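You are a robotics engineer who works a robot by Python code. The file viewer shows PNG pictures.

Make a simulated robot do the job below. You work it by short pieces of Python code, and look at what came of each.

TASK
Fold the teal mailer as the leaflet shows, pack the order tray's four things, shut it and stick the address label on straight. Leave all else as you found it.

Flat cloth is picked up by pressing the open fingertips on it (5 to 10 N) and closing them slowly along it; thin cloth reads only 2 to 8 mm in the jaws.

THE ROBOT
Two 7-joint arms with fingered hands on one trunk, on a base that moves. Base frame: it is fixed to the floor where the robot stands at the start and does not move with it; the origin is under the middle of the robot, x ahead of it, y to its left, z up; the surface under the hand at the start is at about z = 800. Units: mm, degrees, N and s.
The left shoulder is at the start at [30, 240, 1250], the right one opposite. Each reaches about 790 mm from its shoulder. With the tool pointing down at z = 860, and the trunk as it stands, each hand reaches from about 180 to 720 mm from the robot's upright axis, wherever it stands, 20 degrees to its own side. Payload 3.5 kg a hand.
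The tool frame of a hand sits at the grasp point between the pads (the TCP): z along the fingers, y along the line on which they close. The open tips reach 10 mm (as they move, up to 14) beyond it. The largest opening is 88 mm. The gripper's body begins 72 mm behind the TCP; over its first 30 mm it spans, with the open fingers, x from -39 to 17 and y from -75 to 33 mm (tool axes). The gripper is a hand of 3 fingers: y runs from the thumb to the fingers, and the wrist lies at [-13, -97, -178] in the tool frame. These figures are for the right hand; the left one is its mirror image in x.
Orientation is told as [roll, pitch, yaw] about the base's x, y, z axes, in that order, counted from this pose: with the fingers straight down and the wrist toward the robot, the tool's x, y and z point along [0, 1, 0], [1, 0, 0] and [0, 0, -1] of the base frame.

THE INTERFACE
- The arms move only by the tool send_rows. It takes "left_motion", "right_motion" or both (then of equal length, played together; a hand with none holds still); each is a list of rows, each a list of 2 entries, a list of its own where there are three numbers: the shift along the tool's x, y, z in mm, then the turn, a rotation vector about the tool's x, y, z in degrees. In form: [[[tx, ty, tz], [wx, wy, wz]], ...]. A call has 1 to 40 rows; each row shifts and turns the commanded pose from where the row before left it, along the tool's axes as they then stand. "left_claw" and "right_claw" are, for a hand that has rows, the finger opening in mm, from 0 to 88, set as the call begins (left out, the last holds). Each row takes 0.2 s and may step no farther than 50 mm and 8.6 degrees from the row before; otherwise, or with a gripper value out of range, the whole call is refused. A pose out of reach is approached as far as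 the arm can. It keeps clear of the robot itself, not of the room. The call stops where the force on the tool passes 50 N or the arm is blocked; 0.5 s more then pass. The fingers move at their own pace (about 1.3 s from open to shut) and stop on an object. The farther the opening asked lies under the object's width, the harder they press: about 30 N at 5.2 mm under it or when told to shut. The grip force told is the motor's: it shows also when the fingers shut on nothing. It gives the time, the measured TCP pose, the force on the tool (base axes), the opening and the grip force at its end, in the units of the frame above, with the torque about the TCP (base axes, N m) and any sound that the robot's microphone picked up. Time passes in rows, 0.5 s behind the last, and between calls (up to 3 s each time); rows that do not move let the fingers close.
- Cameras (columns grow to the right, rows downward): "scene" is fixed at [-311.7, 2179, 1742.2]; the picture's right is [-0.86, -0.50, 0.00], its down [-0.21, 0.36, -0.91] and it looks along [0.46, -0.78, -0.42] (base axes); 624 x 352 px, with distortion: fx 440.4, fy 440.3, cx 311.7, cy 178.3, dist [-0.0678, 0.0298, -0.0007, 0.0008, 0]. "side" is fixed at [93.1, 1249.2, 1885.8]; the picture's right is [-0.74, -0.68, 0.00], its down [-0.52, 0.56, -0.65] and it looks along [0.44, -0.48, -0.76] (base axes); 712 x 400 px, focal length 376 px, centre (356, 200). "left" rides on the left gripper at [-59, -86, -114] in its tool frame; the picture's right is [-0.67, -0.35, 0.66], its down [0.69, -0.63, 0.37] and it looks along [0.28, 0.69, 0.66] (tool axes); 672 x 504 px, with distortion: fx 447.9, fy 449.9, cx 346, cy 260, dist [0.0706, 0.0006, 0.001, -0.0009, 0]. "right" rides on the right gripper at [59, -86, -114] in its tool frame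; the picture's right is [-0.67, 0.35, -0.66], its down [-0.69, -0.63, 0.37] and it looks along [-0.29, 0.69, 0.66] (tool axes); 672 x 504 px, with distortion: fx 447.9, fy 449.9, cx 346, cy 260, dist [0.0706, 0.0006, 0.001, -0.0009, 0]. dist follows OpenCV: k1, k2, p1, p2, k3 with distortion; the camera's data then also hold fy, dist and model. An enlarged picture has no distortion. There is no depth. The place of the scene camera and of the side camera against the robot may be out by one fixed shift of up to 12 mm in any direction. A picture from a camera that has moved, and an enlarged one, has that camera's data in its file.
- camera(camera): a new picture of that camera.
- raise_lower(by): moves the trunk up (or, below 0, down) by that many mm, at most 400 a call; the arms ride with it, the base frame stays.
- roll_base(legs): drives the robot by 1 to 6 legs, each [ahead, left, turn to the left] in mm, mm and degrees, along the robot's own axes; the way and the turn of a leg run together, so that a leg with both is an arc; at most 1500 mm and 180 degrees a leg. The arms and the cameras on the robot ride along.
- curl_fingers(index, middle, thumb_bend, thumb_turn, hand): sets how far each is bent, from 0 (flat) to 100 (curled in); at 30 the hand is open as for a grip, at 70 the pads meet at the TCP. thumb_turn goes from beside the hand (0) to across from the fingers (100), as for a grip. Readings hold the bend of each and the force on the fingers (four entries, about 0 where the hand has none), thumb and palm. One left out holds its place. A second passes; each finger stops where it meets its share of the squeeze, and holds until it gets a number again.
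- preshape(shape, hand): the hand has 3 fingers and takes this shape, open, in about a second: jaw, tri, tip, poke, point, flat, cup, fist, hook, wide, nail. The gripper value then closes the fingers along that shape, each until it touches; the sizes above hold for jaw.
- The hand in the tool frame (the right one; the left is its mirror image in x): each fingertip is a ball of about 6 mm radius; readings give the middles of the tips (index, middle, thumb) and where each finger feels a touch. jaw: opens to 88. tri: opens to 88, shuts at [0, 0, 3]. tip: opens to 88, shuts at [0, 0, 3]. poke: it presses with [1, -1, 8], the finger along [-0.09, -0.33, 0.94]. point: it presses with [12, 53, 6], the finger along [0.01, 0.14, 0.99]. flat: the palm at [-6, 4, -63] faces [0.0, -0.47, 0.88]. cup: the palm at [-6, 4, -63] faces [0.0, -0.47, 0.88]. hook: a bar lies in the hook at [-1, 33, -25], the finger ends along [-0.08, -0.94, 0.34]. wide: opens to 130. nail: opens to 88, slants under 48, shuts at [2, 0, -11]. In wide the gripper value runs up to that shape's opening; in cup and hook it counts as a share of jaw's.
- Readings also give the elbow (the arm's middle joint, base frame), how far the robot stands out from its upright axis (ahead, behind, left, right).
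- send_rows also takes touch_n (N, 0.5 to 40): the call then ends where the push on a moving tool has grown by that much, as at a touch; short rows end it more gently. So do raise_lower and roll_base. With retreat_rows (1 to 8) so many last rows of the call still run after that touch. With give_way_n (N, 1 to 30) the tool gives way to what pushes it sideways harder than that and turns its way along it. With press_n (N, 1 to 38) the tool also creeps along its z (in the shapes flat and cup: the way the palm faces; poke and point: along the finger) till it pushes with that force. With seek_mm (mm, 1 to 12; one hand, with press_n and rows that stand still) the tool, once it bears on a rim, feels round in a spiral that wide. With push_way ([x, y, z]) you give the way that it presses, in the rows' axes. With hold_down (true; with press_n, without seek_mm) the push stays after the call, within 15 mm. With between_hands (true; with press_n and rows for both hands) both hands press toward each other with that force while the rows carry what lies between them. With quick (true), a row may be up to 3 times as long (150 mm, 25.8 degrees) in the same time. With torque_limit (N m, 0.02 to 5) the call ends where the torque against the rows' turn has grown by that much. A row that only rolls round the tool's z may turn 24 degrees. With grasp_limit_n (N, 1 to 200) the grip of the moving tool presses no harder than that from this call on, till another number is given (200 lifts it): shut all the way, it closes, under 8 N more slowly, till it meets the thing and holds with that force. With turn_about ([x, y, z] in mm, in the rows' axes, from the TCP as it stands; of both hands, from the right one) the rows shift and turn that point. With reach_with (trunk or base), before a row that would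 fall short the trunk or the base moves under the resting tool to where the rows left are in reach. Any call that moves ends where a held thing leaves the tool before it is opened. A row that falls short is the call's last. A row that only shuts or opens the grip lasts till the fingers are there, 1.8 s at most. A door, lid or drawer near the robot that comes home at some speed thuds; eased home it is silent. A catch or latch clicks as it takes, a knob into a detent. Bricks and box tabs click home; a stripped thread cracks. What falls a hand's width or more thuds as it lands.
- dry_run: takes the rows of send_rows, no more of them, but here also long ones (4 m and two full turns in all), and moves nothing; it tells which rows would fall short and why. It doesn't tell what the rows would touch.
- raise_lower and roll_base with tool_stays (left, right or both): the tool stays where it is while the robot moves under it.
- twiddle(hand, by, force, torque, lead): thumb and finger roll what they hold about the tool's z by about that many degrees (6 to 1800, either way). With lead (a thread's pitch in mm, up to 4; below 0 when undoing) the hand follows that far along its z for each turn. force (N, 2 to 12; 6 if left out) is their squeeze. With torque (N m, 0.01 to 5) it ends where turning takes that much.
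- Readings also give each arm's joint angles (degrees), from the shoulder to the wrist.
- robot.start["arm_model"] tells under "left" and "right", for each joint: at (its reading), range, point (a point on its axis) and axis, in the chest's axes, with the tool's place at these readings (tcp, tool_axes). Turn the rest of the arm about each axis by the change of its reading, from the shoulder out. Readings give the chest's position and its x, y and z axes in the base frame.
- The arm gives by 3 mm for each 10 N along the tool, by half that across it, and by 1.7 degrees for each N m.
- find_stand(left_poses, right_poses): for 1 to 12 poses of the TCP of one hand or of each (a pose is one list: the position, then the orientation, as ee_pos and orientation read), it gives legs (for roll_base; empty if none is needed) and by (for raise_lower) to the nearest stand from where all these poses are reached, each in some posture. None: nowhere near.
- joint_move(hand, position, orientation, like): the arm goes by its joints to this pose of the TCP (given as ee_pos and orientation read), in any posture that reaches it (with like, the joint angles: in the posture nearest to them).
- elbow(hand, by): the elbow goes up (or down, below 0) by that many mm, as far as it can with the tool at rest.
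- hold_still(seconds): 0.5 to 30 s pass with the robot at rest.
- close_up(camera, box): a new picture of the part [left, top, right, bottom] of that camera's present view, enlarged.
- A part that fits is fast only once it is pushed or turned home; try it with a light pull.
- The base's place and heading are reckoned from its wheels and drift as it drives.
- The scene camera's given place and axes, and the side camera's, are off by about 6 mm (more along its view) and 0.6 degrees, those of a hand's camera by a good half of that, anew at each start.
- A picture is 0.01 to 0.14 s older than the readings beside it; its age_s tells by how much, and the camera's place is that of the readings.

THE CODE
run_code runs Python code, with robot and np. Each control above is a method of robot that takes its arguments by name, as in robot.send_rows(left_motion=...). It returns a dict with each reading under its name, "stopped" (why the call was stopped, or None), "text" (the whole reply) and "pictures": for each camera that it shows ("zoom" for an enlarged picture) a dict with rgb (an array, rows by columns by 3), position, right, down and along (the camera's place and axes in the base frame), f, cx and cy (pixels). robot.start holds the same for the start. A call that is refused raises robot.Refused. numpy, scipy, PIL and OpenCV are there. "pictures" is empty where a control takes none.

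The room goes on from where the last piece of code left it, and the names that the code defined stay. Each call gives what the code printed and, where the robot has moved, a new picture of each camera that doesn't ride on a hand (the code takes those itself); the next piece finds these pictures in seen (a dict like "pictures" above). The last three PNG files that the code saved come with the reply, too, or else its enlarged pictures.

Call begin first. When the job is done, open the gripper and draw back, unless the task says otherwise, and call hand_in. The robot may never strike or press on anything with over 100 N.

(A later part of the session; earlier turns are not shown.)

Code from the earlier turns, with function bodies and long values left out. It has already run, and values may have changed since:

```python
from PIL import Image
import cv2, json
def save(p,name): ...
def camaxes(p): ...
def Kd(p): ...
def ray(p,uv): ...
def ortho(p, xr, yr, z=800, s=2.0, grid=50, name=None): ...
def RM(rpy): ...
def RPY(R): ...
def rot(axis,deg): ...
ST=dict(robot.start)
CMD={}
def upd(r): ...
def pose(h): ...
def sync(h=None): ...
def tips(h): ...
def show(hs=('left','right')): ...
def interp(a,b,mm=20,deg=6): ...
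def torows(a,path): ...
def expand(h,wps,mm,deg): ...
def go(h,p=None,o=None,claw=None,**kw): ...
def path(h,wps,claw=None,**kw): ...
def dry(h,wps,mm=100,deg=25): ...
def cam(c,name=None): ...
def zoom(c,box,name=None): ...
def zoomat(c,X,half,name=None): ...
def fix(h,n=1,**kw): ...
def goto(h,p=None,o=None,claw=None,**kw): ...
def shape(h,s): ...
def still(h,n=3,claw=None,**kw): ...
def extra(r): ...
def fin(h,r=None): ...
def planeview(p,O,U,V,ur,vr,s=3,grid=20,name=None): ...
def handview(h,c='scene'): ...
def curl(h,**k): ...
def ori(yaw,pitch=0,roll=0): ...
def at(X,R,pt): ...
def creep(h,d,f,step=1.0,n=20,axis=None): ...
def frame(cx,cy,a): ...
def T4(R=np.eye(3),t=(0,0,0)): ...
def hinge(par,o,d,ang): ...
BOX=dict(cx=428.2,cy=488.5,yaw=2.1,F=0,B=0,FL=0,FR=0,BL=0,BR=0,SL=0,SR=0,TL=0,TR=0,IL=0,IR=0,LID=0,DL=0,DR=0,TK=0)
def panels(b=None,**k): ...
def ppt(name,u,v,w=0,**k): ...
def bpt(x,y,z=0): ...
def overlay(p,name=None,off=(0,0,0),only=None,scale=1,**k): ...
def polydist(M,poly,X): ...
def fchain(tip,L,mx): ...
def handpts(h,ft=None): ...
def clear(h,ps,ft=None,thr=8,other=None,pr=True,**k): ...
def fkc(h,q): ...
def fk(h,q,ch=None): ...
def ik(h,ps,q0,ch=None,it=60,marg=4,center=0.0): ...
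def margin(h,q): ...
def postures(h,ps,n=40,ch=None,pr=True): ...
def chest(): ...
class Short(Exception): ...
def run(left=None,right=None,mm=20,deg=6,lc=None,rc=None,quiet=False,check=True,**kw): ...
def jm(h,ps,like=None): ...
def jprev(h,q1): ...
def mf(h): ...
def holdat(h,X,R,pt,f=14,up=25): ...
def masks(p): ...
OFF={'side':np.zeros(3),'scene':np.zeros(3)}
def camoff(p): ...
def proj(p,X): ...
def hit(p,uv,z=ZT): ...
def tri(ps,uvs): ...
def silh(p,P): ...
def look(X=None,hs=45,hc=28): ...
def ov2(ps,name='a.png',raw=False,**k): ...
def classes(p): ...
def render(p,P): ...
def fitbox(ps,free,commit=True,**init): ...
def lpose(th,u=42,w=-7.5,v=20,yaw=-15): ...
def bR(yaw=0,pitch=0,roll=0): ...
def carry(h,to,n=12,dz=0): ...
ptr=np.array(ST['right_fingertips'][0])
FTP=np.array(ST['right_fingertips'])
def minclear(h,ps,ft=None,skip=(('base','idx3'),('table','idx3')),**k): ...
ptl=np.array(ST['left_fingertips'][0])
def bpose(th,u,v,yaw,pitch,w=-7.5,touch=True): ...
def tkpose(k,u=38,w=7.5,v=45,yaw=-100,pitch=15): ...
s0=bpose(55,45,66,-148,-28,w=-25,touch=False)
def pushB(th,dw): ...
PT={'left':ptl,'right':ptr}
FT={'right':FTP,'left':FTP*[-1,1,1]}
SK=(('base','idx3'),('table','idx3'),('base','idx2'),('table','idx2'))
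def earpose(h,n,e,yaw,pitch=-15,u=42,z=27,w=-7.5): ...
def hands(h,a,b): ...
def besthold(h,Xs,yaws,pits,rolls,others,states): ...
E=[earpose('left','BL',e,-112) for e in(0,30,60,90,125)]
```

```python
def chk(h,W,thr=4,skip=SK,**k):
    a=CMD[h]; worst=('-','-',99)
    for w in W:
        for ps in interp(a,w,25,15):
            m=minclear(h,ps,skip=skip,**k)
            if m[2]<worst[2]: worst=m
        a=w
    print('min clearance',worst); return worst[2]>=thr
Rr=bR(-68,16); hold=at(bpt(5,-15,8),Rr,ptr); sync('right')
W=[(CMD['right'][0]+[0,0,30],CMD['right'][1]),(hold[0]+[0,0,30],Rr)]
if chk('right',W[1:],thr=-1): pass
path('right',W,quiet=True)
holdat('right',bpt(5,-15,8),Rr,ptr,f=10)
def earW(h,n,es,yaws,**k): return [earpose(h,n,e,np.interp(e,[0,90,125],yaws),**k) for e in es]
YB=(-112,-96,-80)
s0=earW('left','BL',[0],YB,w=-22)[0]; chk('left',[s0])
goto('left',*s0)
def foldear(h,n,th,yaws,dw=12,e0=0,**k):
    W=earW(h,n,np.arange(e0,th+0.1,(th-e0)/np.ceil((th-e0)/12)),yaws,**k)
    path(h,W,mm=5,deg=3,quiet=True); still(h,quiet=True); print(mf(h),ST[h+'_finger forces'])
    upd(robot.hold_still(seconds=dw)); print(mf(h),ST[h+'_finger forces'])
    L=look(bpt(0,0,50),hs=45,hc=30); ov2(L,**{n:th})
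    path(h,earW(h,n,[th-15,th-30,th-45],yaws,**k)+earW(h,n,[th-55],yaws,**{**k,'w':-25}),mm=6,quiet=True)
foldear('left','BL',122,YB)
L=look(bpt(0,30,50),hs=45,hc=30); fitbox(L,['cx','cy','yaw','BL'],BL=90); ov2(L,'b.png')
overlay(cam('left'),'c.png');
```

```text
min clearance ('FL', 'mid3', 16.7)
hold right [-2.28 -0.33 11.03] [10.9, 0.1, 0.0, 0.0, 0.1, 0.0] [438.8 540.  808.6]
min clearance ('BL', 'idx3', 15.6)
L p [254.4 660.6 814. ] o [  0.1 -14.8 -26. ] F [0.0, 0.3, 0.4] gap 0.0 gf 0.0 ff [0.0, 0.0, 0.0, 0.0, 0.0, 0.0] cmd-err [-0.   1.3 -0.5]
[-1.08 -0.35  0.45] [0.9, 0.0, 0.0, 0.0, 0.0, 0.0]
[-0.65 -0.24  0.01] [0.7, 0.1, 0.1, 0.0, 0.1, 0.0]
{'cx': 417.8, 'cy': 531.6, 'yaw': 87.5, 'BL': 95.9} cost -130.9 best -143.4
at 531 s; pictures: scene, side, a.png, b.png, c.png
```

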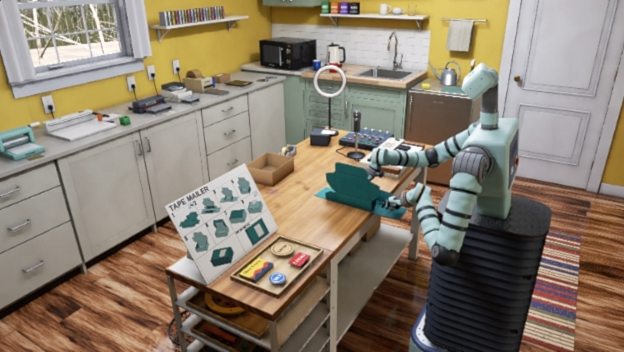

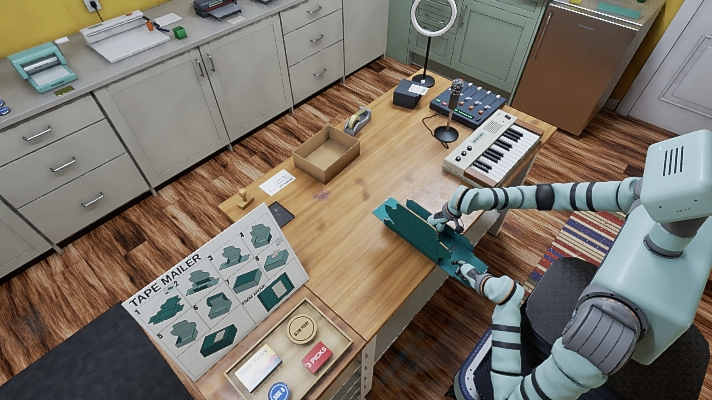

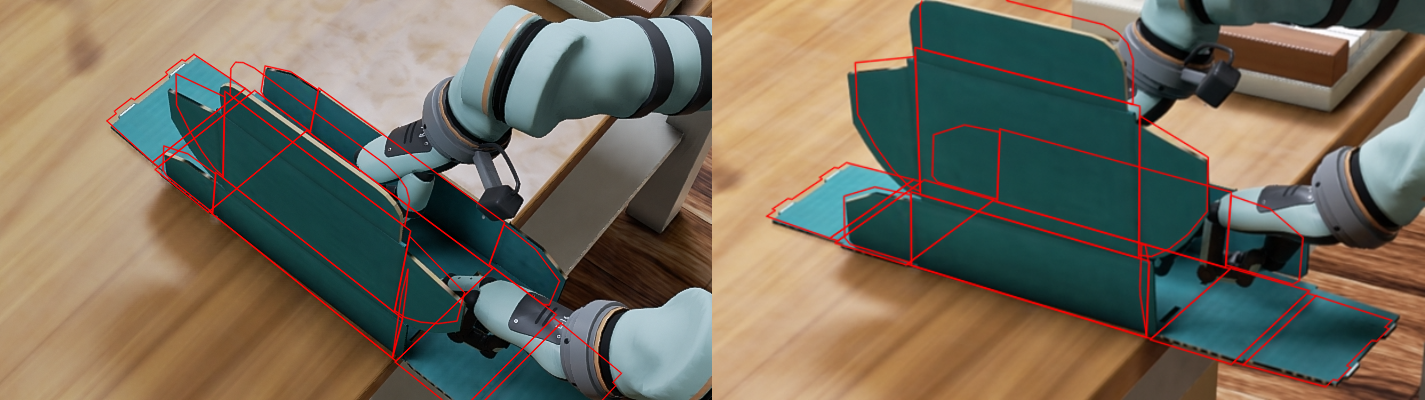

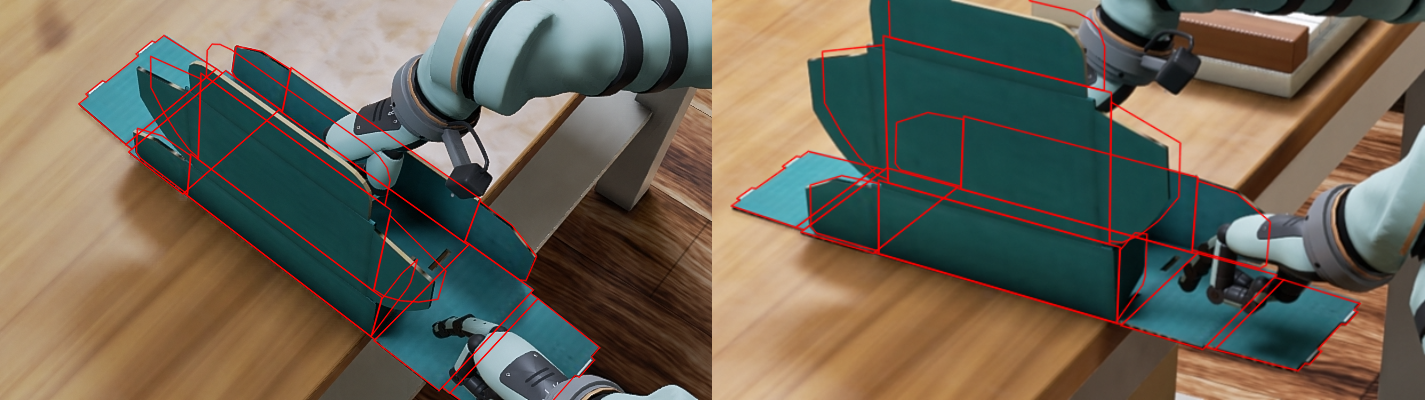

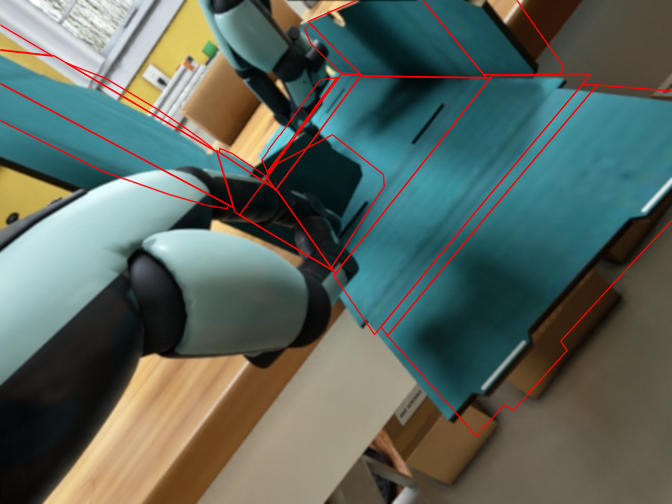

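```python
go('left',CMD['left'][0]+[-30,30,70],bR(-95,0),quiet=True)
L=look(bpt(0,30,60),hs=50,hc=34)+[cam('left')]
fitbox(L[:2],['cx','cy','yaw','B','LID'],B=82)
fitbox(L,['BL','F','B','DL']); ov2(L[:2],'a.png'); overlay(L[2],'b.png',scale=1.5);
```

```text
Traceback (most recent call last):
  File "code59", line 2, in <module>
    go('left',CMD['left'][0]+[-30,30,70],bR(-95,0),quiet=True)
    ~~^^^^^^^^^^^^^^^^^^^^^^^^^^^^^^^^^^^^^^^^^^^^^^^^^^^^^^^^
  File "code6", line 65, in go
    return run(**{h:[(p,o)],h[0]+'c':claw},**kw)
  File "code28", line 16, in run
    if 'fall short' in t: raise Short('dry: '+t[:500])
                          ^^^^^^^^^^^^^^^^^^^^^^^^^^^^
Short: dry: left hand would fall short: row 4, 5 (row 4: joint 4 at its end (1 is at the shoulder); short by 13.0 mm and 3.0 degrees; the last pose is in reach with the trunk moved by 50.0 mm; with reach_with the robot looks for a place from which the rows are in reach)
left fingertips at the last pose, as now bent (base frame): [[268.0, 610.0, 888.0], [213.0, 637.0, 936.0], [242.0, 611.0, 911.0]]
at 531 s; pictures: scene, side
```

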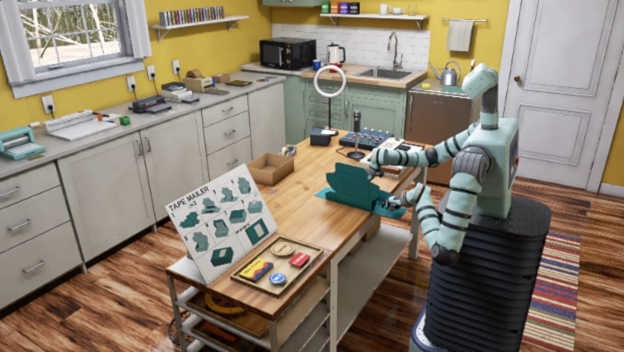

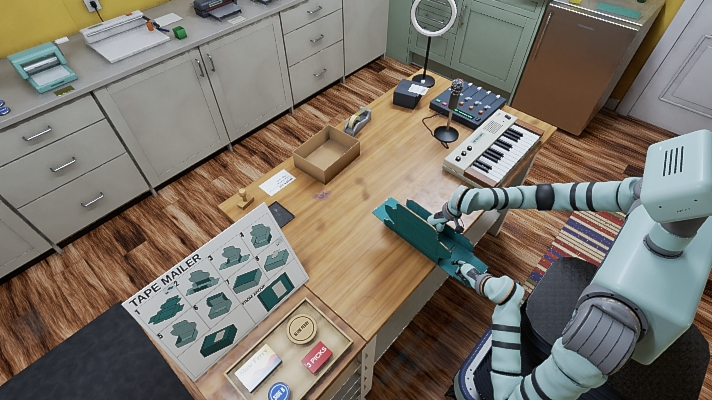

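```python
L=look(bpt(0,10,70),hs=55,hc=36)
fitbox(L,['cx','cy','yaw','B','LID'],B=82,cx=422)
fitbox(L,['BL','F','B','DL','LID']); ov2(L,'a.png'); overlay(cam('left'),'b.png',scale=1.3); overlay(cam('right'),'c.png',scale=1.3);
```

```text
{'cx': 417.8, 'cy': 530.7, 'yaw': 87.4, 'B': 79.5, 'LID': -0.5} cost -92.2 best -97.8
{'BL': 95.9, 'F': 93.7, 'B': 79.7, 'DL': 1.0, 'LID': -1.1} cost -92.4 best -97.8
at 531 s; pictures: a.png, b.png, c.png
```

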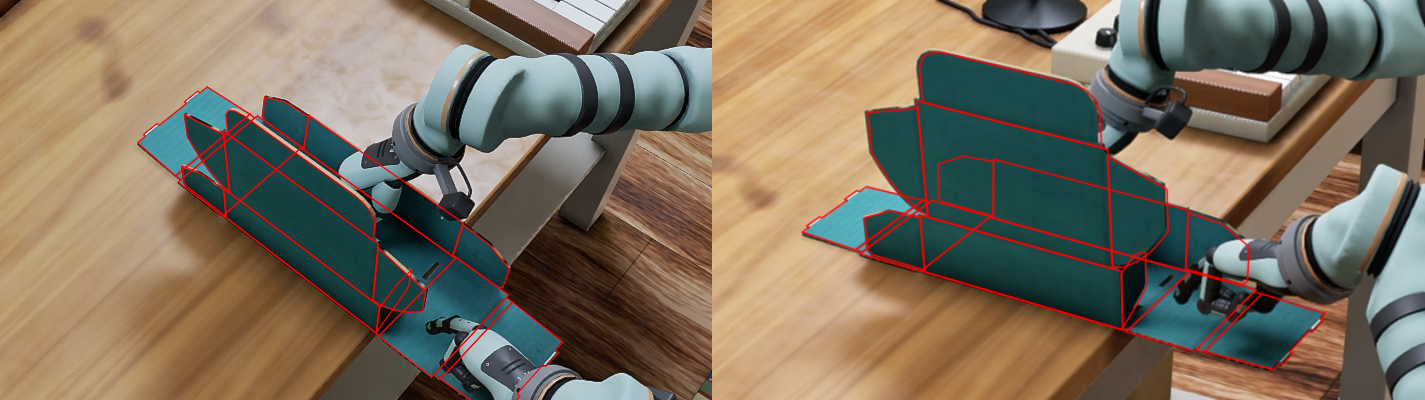

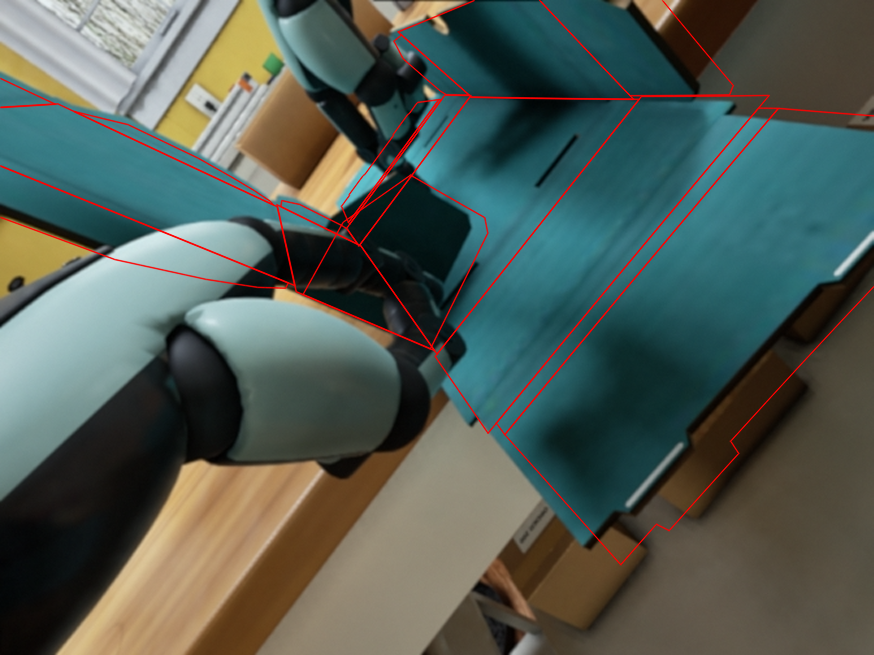

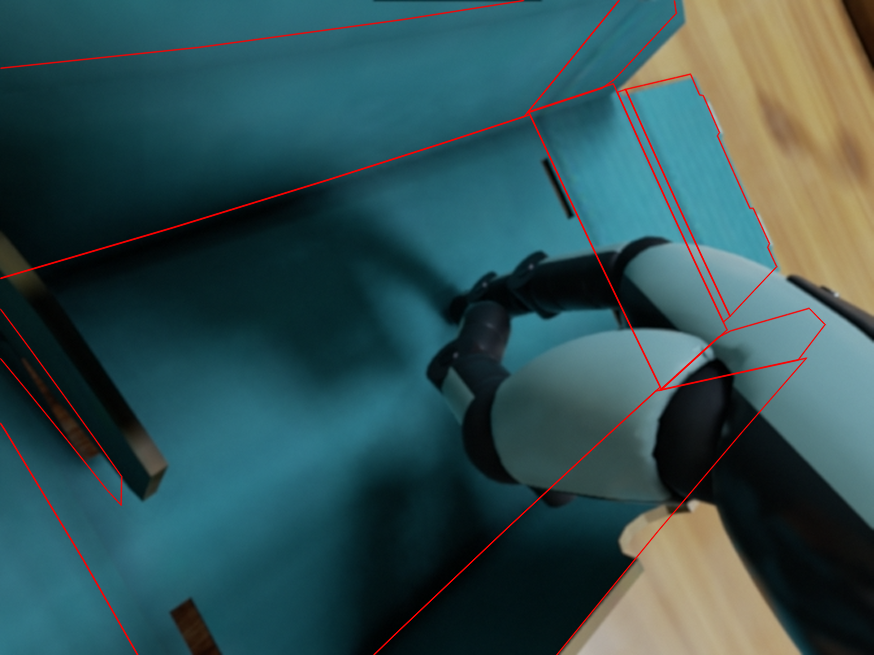

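```python
upd(robot.hold_still(seconds=30))
L=look(bpt(0,10,70),hs=55,hc=36)
fitbox(L,['B','LID','BL'])
def marktips(p,im=None):
    im=np.asarray(p['rgb']).astype(np.uint8).copy() if im is None else im
    for h in('left','right'):
        for X in tips(h):
            u=proj(p,X)[0]; r_=6*p['f']/np.linalg.norm(X-p['position'])
            cv2.circle(im,(int(u[0]*16),int(u[1]*16)),int(r_*16),(255,255,0),1,cv2.LINE_AA,4)
    return im
za=zoomat('side',tips('left')[0],20); zb=zoomat('scene',tips('left')[0],15)
Image.fromarray(marktips(za)).save('a.png'); Image.fromarray(marktips(zb)).save('b.png'); print(proj(za,tips('left')[0]),proj(zb,tips('left')[0]))
print(ST['robot x, y, heading'])
```

```text
{'B': 79.7, 'LID': -0.7, 'BL': 92.3} cost -92.1 best -97.6
[[360.43023322 202.21181978]] [[321.12357774 177.48524098]]
[-121.8, 498.4, -0.3]
at 561 s; pictures: scene, side, a.png, b.png
```

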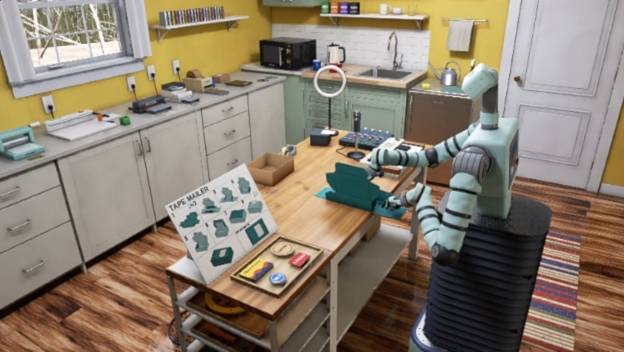

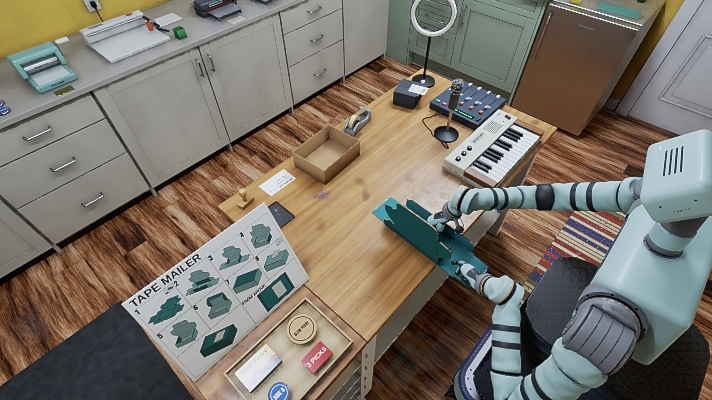

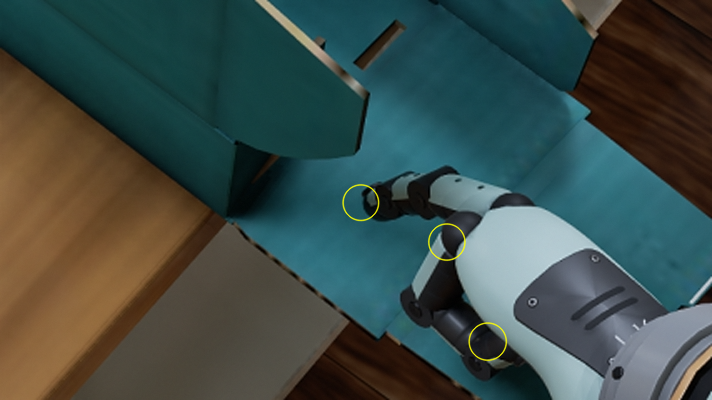

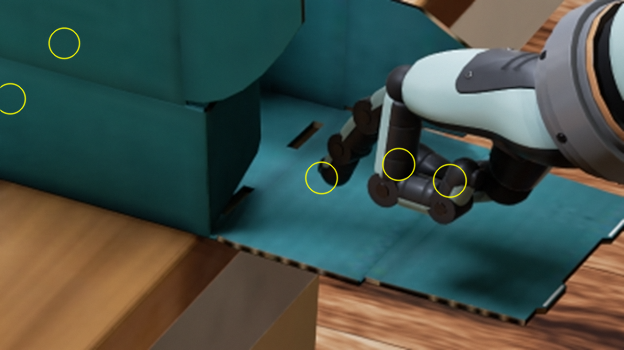

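```python
X,e=tri([za,zb],[(378,203),(335,171)]); d=X-tips('left')[0]; print(X,e,d)
OFF['side']=OFF['side']+d; OFF['scene']=OFF['scene']+d
BOX.update(cx=BOX['cx']-d[0],cy=BOX['cy']-d[1])
fitbox(L,['cx','cy','yaw','dz'],commit=False,dz=0)
pl=cam('left'); pr=cam('right')
fitbox([pl],['cx','cy','dz'],commit=False,dz=0);fitbox([pr],['cx','cy','dz'],commit=False,dz=0)
overlay(pl,'b.png',scale=1.3); overlay(pr,'c.png',scale=1.3);
```

```text
[289.84921143 575.94807077 832.98695132] [0.1, 0.1] [-4.87917459 -1.32294934  3.46674004]
{'cx': 422.1, 'cy': 533.3, 'yaw': 87.3, 'dz': -2.3} cost -92.1 best -97.6
{'cx': 426.4, 'cy': 532.9, 'dz': 1.5} cost -102.4 best -118.2
{'cx': 423.3, 'cy': 537.7, 'dz': 0.4} cost -174.4 best -235.4
at 561 s; pictures: b.png, c.png
```

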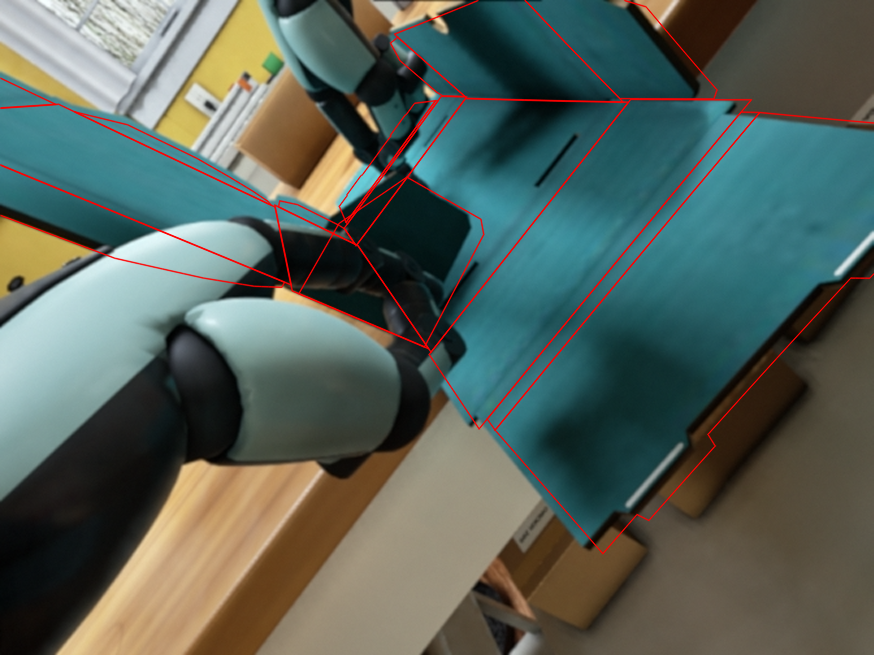

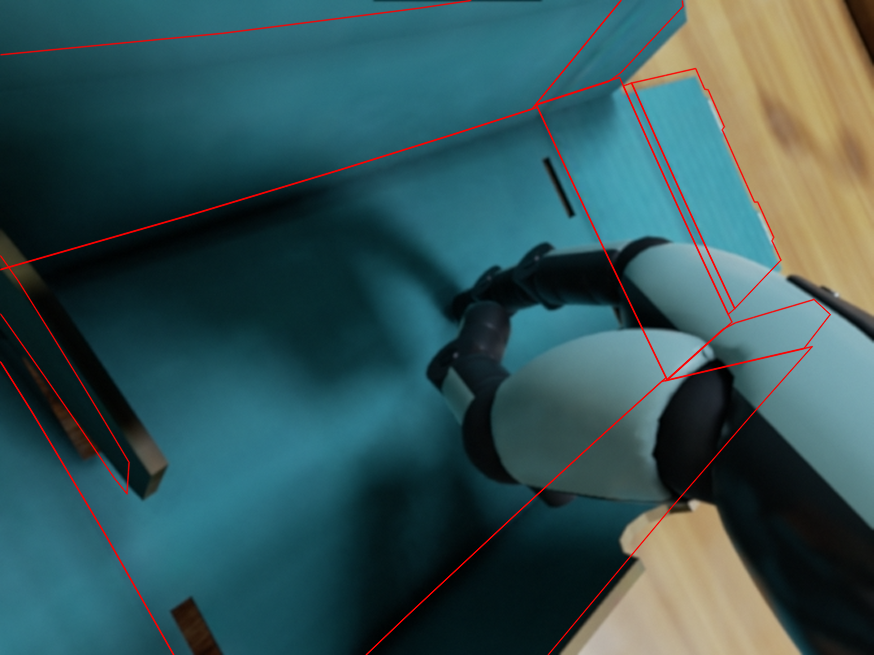

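```python
for k in OFF: OFF[k]=OFF[k]+[0,0,-2.3]
fitbox(L,['cx','cy','yaw']); BOX.update(BL=96,F=91)
path('left',[(CMD['left'][0]+[-15,60,10],None),(np.array([290,800,870.]),ori(-35,-12))])
go('right',CMD['right'][0]+[0,0,20],quiet=True,mm=5); go('right',CMD['right'][0]+[0,-15,80],quiet=True)
def pinchF(h,y=-30,lim=10):
    g=ppt('F',42,-y,0)
    go(h,g+[0,0,75],bR(),quiet=True); shape(h,'jaw')
    goto(h,g+[0,0,45],bR(),claw=30); goto(h,g,bR())
    still(h,n=5,claw=0,grasp_limit_n=lim); fin(h)
def unpinch(h,up=70):
    still(h,n=5,claw=30,quiet=True); sync(h); go(h,CMD[h][0]+[0,0,up],quiet=True)
L=look(bpt(0,10,70),hs=55,hc=36); fitbox(L,['cx','cy','yaw','B'])
pinchF('right')
W=carry('right',(437,570,45)); path('right',W,mm=8,deg=3.5); unpinch('right')
BOX.update(cx=437,cy=568,yaw=46)
L=look(bpt(0,10,70),hs=55,hc=36); fitbox(L,['cx','cy','yaw','B','F']); ov2(L)
```

```text
{'cx': 422.6, 'cy': 532.9, 'yaw': 87.4} cost -92.2 best -97.6
L p [290.7 798.9 870.6] o [  0.2 -11.7 -35. ] F [-0.2, 0.2, -0.5] gap 80.5 gf 0.1 ff [0.0, 0.1, 0.0, 0.0, 0.0, 0.0] cmd-err [ 0.7 -1.1  0.6]
{'cx': 422.0, 'cy': 533.2, 'yaw': 87.3, 'B': 79.3} cost -86.8 best -91.3
R p [447.7 473.3 888.3] o [ 0.  -0.2 87.5] F [-0.6, 0.1, -0.2] gap 27.9 gf 0.1 ff [0.0, 0.1, 0.0, 0.1, 0.1, 0.0] cmd-err [-1.5  0.  -0.7]
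R p [448.1 473.1 844.6] o [-0.3  0.3 87. ] F [0.1, 0.3, -0.6] gap 31.0 gf 0.0 ff [0.0, 0.0, 0.0, 0.1, 0.0, 0.0] cmd-err [-1.1 -0.2  0.6]
R p [448.  473.1 844.5] o [-0.3  0.3 87. ] F [-0.1, -0.3, -0.8] gap 0.2 gf 10.1 ff [6.1, 2.6, 0.0, 0.1, 8.7, 0.1] cmd-err [-1.2 -0.2  0.5]
['right_mean force: [-0.21, 0.07, -0.08]', 'right_torque: [0.02, 0.0, 0.01]', 'right_bend: [71.0, 71.0, 68.0, 100.0]', 'right_fingertips: [[3.9, 1.8, 3.0], [-9.0, 3.3, 2.9], [-0.1, -8.3, 1.8]]', 'right_touch: [[3.9, -1.6, 3.9], [-8.9, -1.7, 2.7], [-0.1, -3.9, 2.1]]']
R p [415.  506.2 844.5] o [-0.3  0.3 44.8] F [-0.1, 0.0, -1.2] gap 0.1 gf 10.0 ff [5.3, 3.8, 0.0, 0.0, 9.5, 0.0] cmd-err [-1.8 -1.2  0.5]
{'cx': 425.7, 'cy': 568.2, 'yaw': 50.5, 'B': 78.8, 'F': 95.7} cost -69.0 best -73.2
at 585 s; pictures: scene, side, a.png
```

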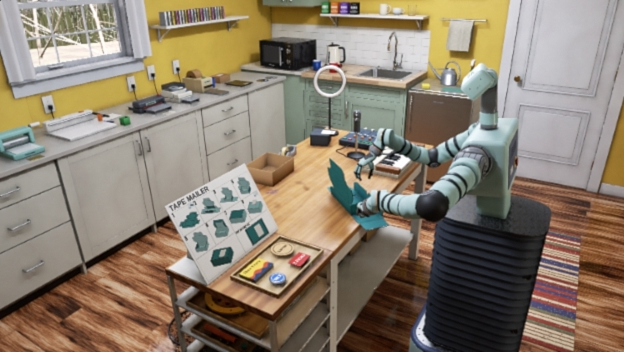

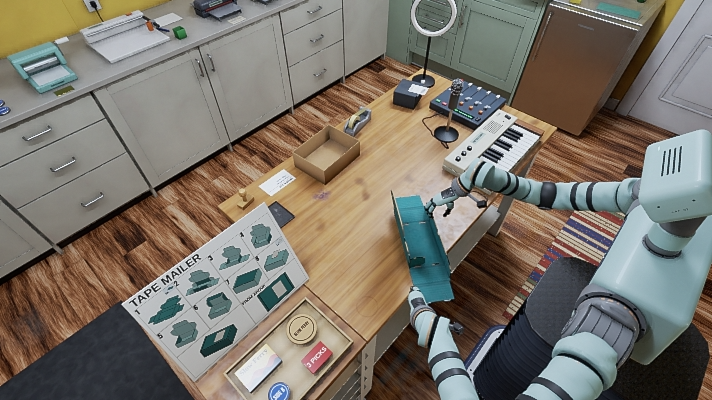

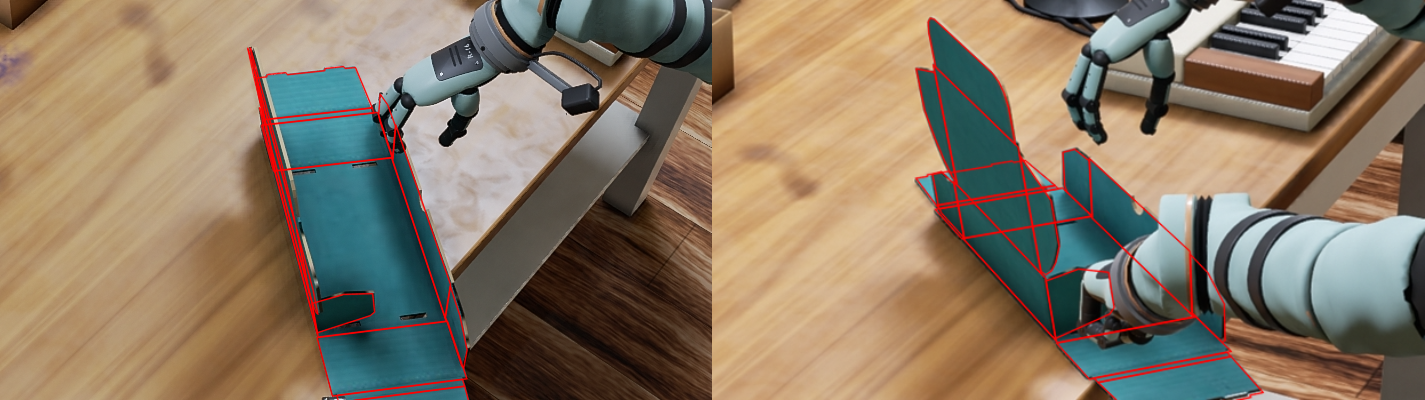

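```python
BOX.update(F=92,B=80)
shape('right','point'); upd(robot.hold_still(seconds=1))
YF=(-68,-84,-100)
E=earW('left','FL',(0,30,60,90,120),YF)
for e,w in zip((0,30,60,90,120),E): clear('left',w,FL=e,thr=10)
res=besthold('right',[(5,-20),(15,-20),(25,-20)],(-30,0,30,45),(16,25),(0,),E,[dict(FL=90),dict(FL=125)])
```

```text
[('FL', 'idx3', 0.4)]
[('FL', 'idx3', 1.3)]
[('FL', 'idx3', 2.0)]
[('FL', 'idx3', 2.4)]
[('FL', 'idx3', 2.5)]
(20, (5, -20), 30, 25, 0, ('F', 'th1', 21.8), 30)
(20, (5, -20), 45, 25, 0, ('F', 'th1', 27.2), 30)
(20, (15, -20), -30, 25, 0, ('F', 'mid2', 23.2), 30)
(20, (15, -20), 0, 25, 0, ('F', 'th1', 25.2), 30)
(20, (15, -20), 30, 25, 0, ('F', 'th1', 29.8), 30)
(20, (15, -20), 45, 16, 0, ('F', 'th1', 25.6), 30)
at 588 s; pictures: scene, side
```

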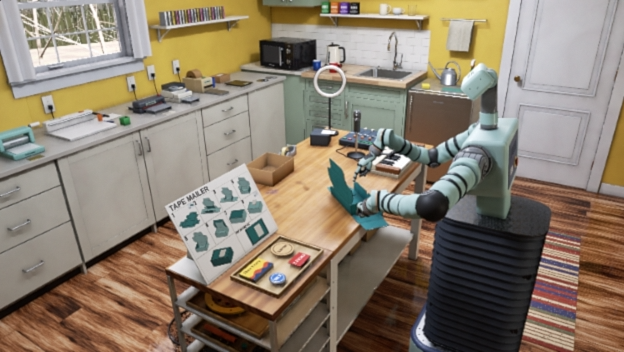

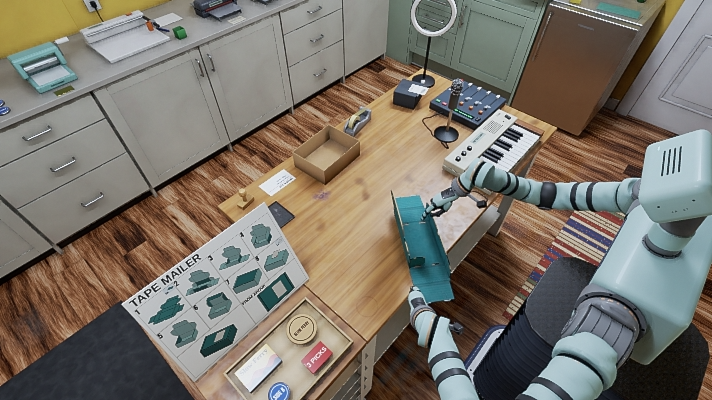

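```python
Rr=bR(30,22); hold=at(bpt(12,-20,8),Rr,ptr)
go('right',hold[0]+[0,0,85],Rr,quiet=True)
holdat('right',bpt(12,-20,8),Rr,ptr,f=10)
L=look(bpt(0,10,70),hs=55,hc=36); fitbox(L,['cx','cy','yaw'])
YF=(-72,-84,-100)
s0=earW('left','FL',[0],YF,w=-22)[0]
W=[at(bpt(-10,190,45),bR(-85,-12),ptl),at(bpt(-82,175,32),bR(-72,-15),ptl),s0]; chk('left',W)
dry('left',W+earW('left','FL',(0,30,60,90,120),YF));
```

```text
hold right [ 0.61 -1.53 10.88] [10.7, 0.0, 0.0, 0.1, 0.0, 0.0] [449.5 563.9 809.3]
{'cx': 427.5, 'cy': 567.8, 'yaw': 50.6} cost -59.2 best -68.9
min clearance ('FL', 'idx3', 14.8)
dry: every row is in reach
left fingertips at the last pose, as now bent (base frame): [[357.0, 604.0, 828.0], [326.0, 668.0, 860.0], [334.0, 625.0, 844.0]]
at 597 s; pictures: scene, side, 591_zoom.png, 592_zoom.png
```

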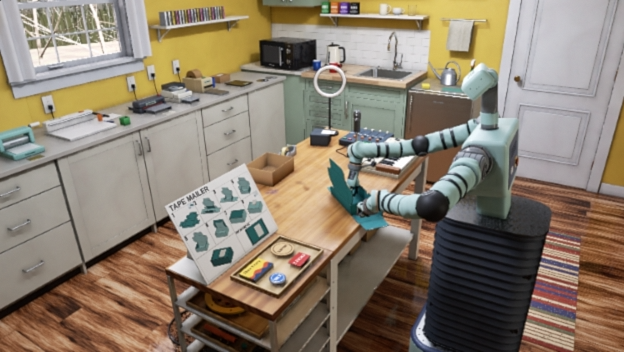

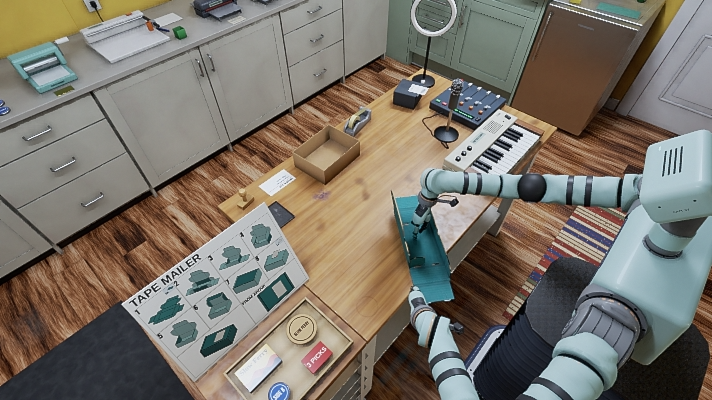

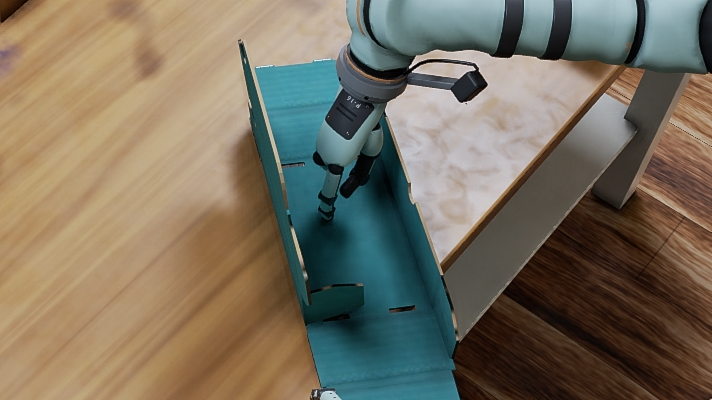

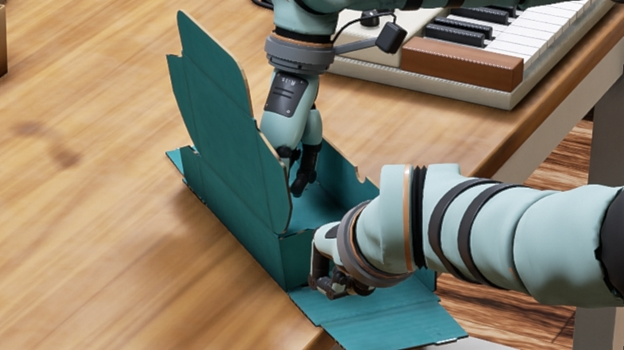

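```python
path('left',W,quiet=True); fix('left')
foldear('left','FL',114,YF)
go('left',*at(bpt(-10,175,45),bR(-90,-12),ptl),quiet=True)
L=look(bpt(0,40,40),hs=40,hc=28); fitbox(L,['cx','cy','yaw','FL','F'],FL=90); ov2(L,'b.png')
cam('left','c.png');
```

```text
Traceback (most recent call last):
  File "code66", line 2, in <module>
    path('left',W,quiet=True); fix('left')
    ~~~~^^^^^^^^^^^^^^^^^^^^^
  File "code6", line 67, in path
    return run(**{h:wps,h[0]+'c':claw},**kw)
  File "code28", line 16, in run
    if 'fall short' in t: raise Short('dry: '+t[:500])
                          ^^^^^^^^^^^^^^^^^^^^^^^^^^^^
Short: dry: left hand would fall short: row 11 (row 11: the arm would meet the robot's body; short by 8.0 mm and 1.0 degrees; another posture of the arm reaches the last pose; with reach_with the robot looks for a place from which the rows are in reach)
left fingertips at the last pose, as now bent (base frame): [[274.0, 591.0, 830.0], [217.0, 635.0, 862.0], [244.0, 600.0, 846.0]]
at 597 s; pictures: scene, side
```

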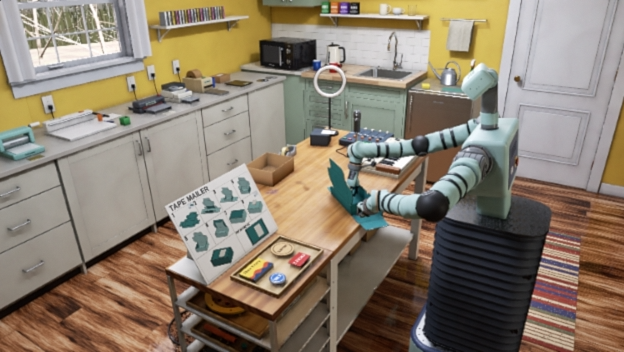

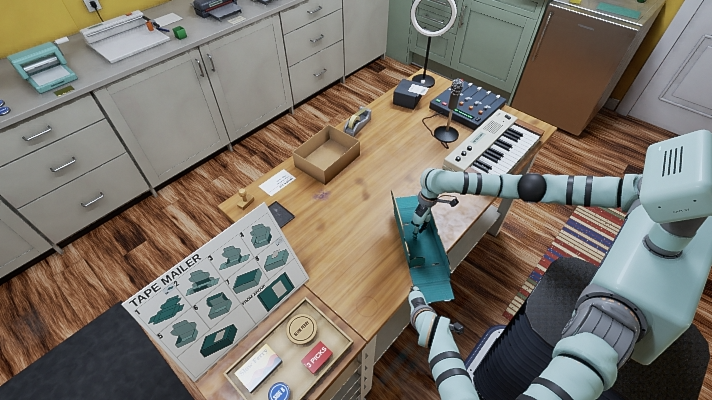

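```python
YF=(-80,-90,-100)
s0=earW('left','FL',[0],YF,w=-20,pitch=-5)[0]
W=[at(bpt(-10,178,45),bR(-88,-8),ptl),at(bpt(-78,166,32),bR(-82,-5),ptl),s0]; chk('left',W)
for e,w in zip((0,30,60,90,120),earW('left','FL',(0,30,60,90,120),YF,pitch=-5)): clear('left',w,FL=e,thr=10,other=hold)
path('left',W,quiet=True); fix('left')
foldear('left','FL',114,YF,pitch=-5)
go('left',*at(bpt(-10,165,45),bR(-90,-8),ptl),quiet=True)
L=look(bpt(0,40,40),hs=40,hc=28); fitbox(L,['cx','cy','yaw','FL','F'],FL=90); ov2(L,'b.png')
cam('left','c.png');
```

```text
min clearance ('FL', 'idx2', 12.4)
[('FL', 'idx2', -0.1)]
[('FL', 'idx3', 1.0)]
[('FL', 'idx3', 1.8)]
[('FL', 'idx3', 2.3)]
[('FL', 'idx3', 2.5)]
[-1.81 -0.07  0.82] [0.0, 1.4, 0.0, 0.0, 0.0, 0.0]
[-1.1  -0.66  0.38] [0.0, 1.2, 0.1, 0.0, 0.1, 0.1]
{'cx': 446.5, 'cy': 581.4, 'yaw': 31.5, 'FL': 94.0, 'F': 103.2} cost -102.0 best -111.3
at 624 s; pictures: scene, side, a.png, b.png, c.png
```

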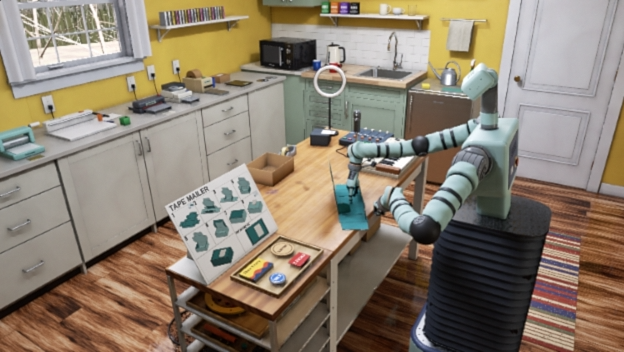

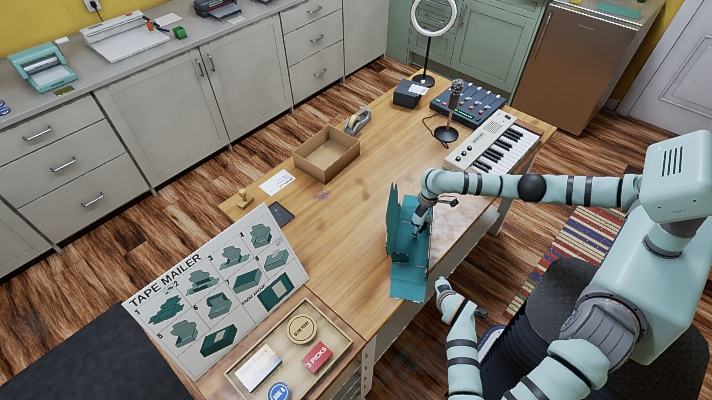

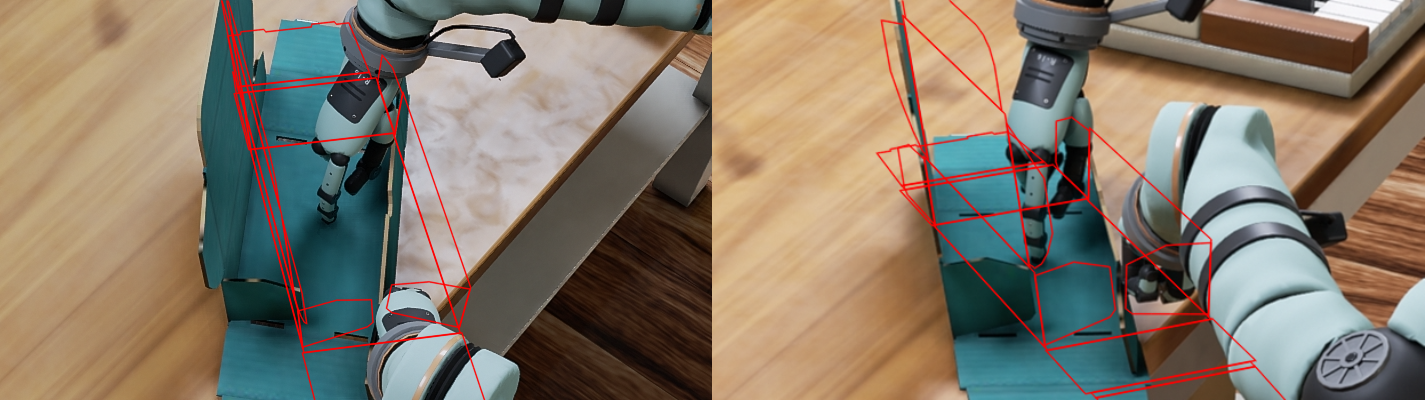

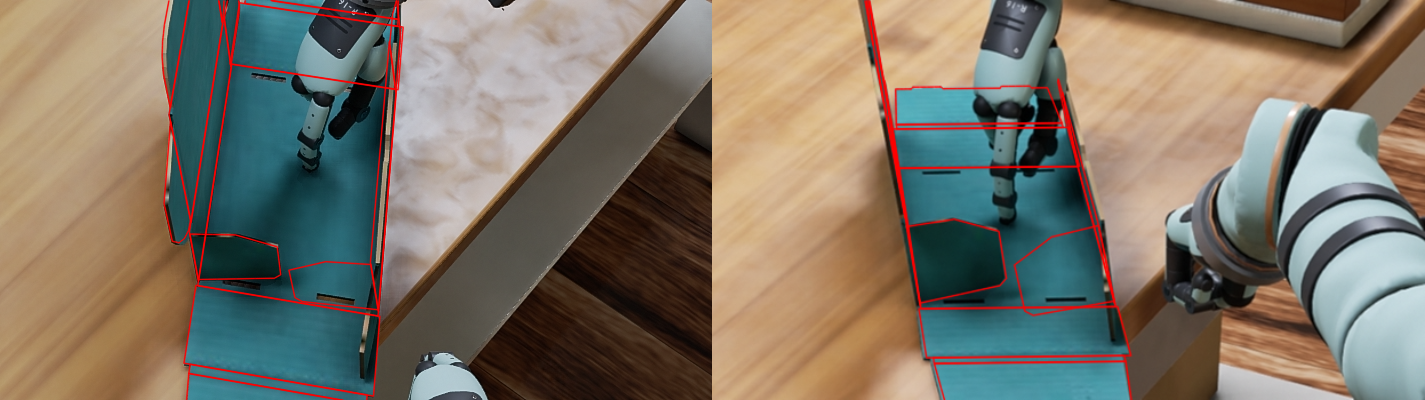

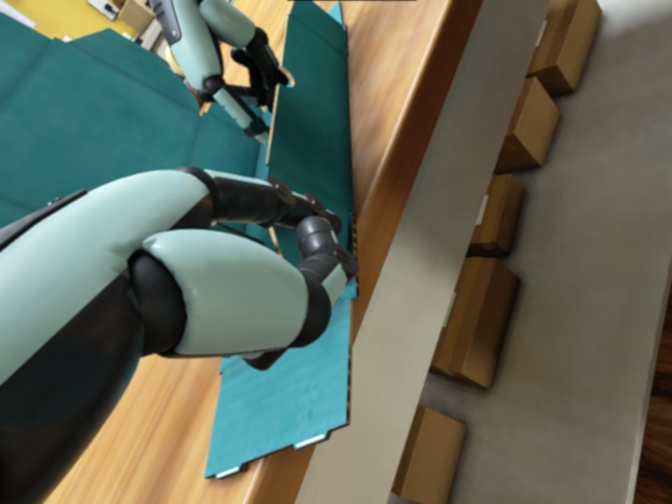

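```python
L=look(bpt(0,20,40),hs=45,hc=30)+[cam('left')]
fitbox(L[:2],['cx','cy','yaw','FL','F','B'],FL=5,F=97); ov2(L[:2],'a.png'); overlay(L[2],'b.png')
zoomat('scene',bpt(-50,120,20),12,'c.png');
print(rot([0,0,1],-BOX['yaw'])@(tips('right')[0]-bpt(0,0,0)))
```

```text
{'cx': 446.6, 'cy': 582.3, 'yaw': 31.6, 'FL': -1.3, 'F': 120.5, 'B': 80.8} cost -90.7 best -96.3
[ -6.27496251 -16.3490509    7.01487126]
at 624 s; pictures: a.png, b.png, c.png
```

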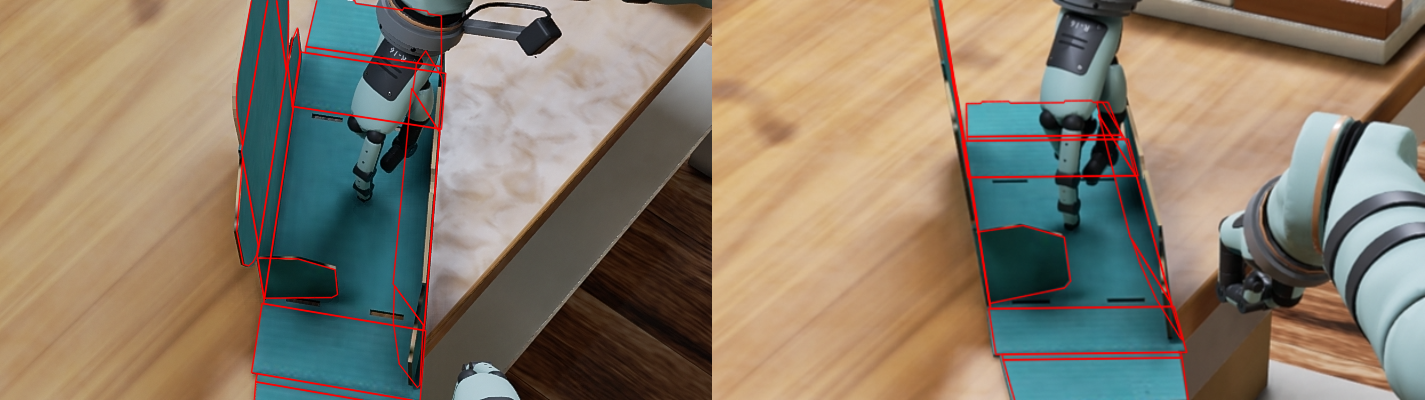

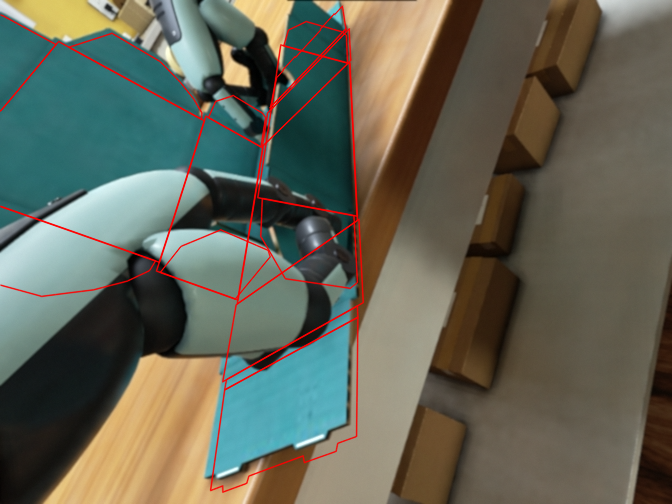

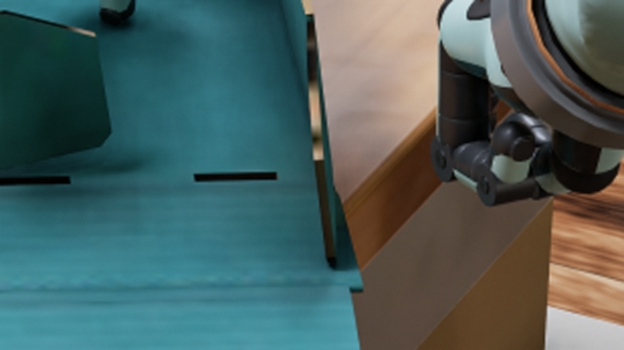

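```python
zf=zoomat('scene',bpt(-50,60,30),16); zg=zoomat('side',bpt(-50,60,30),24)
ims=[np.hstack([overlay(zf,only=['F','FL','SL'],F=a,FL=8)[:350,200:500],overlay(zg,only=['F','FL','SL'],F=a,FL=8)[25:375,230:480]]) for a in(88,94,100,106)]
Image.fromarray(np.vstack([np.hstack(ims[:2]),np.hstack(ims[2:])])).resize((1650,1050)).save('a.png')
```

```text
at 624 s; pictures: a.png
```

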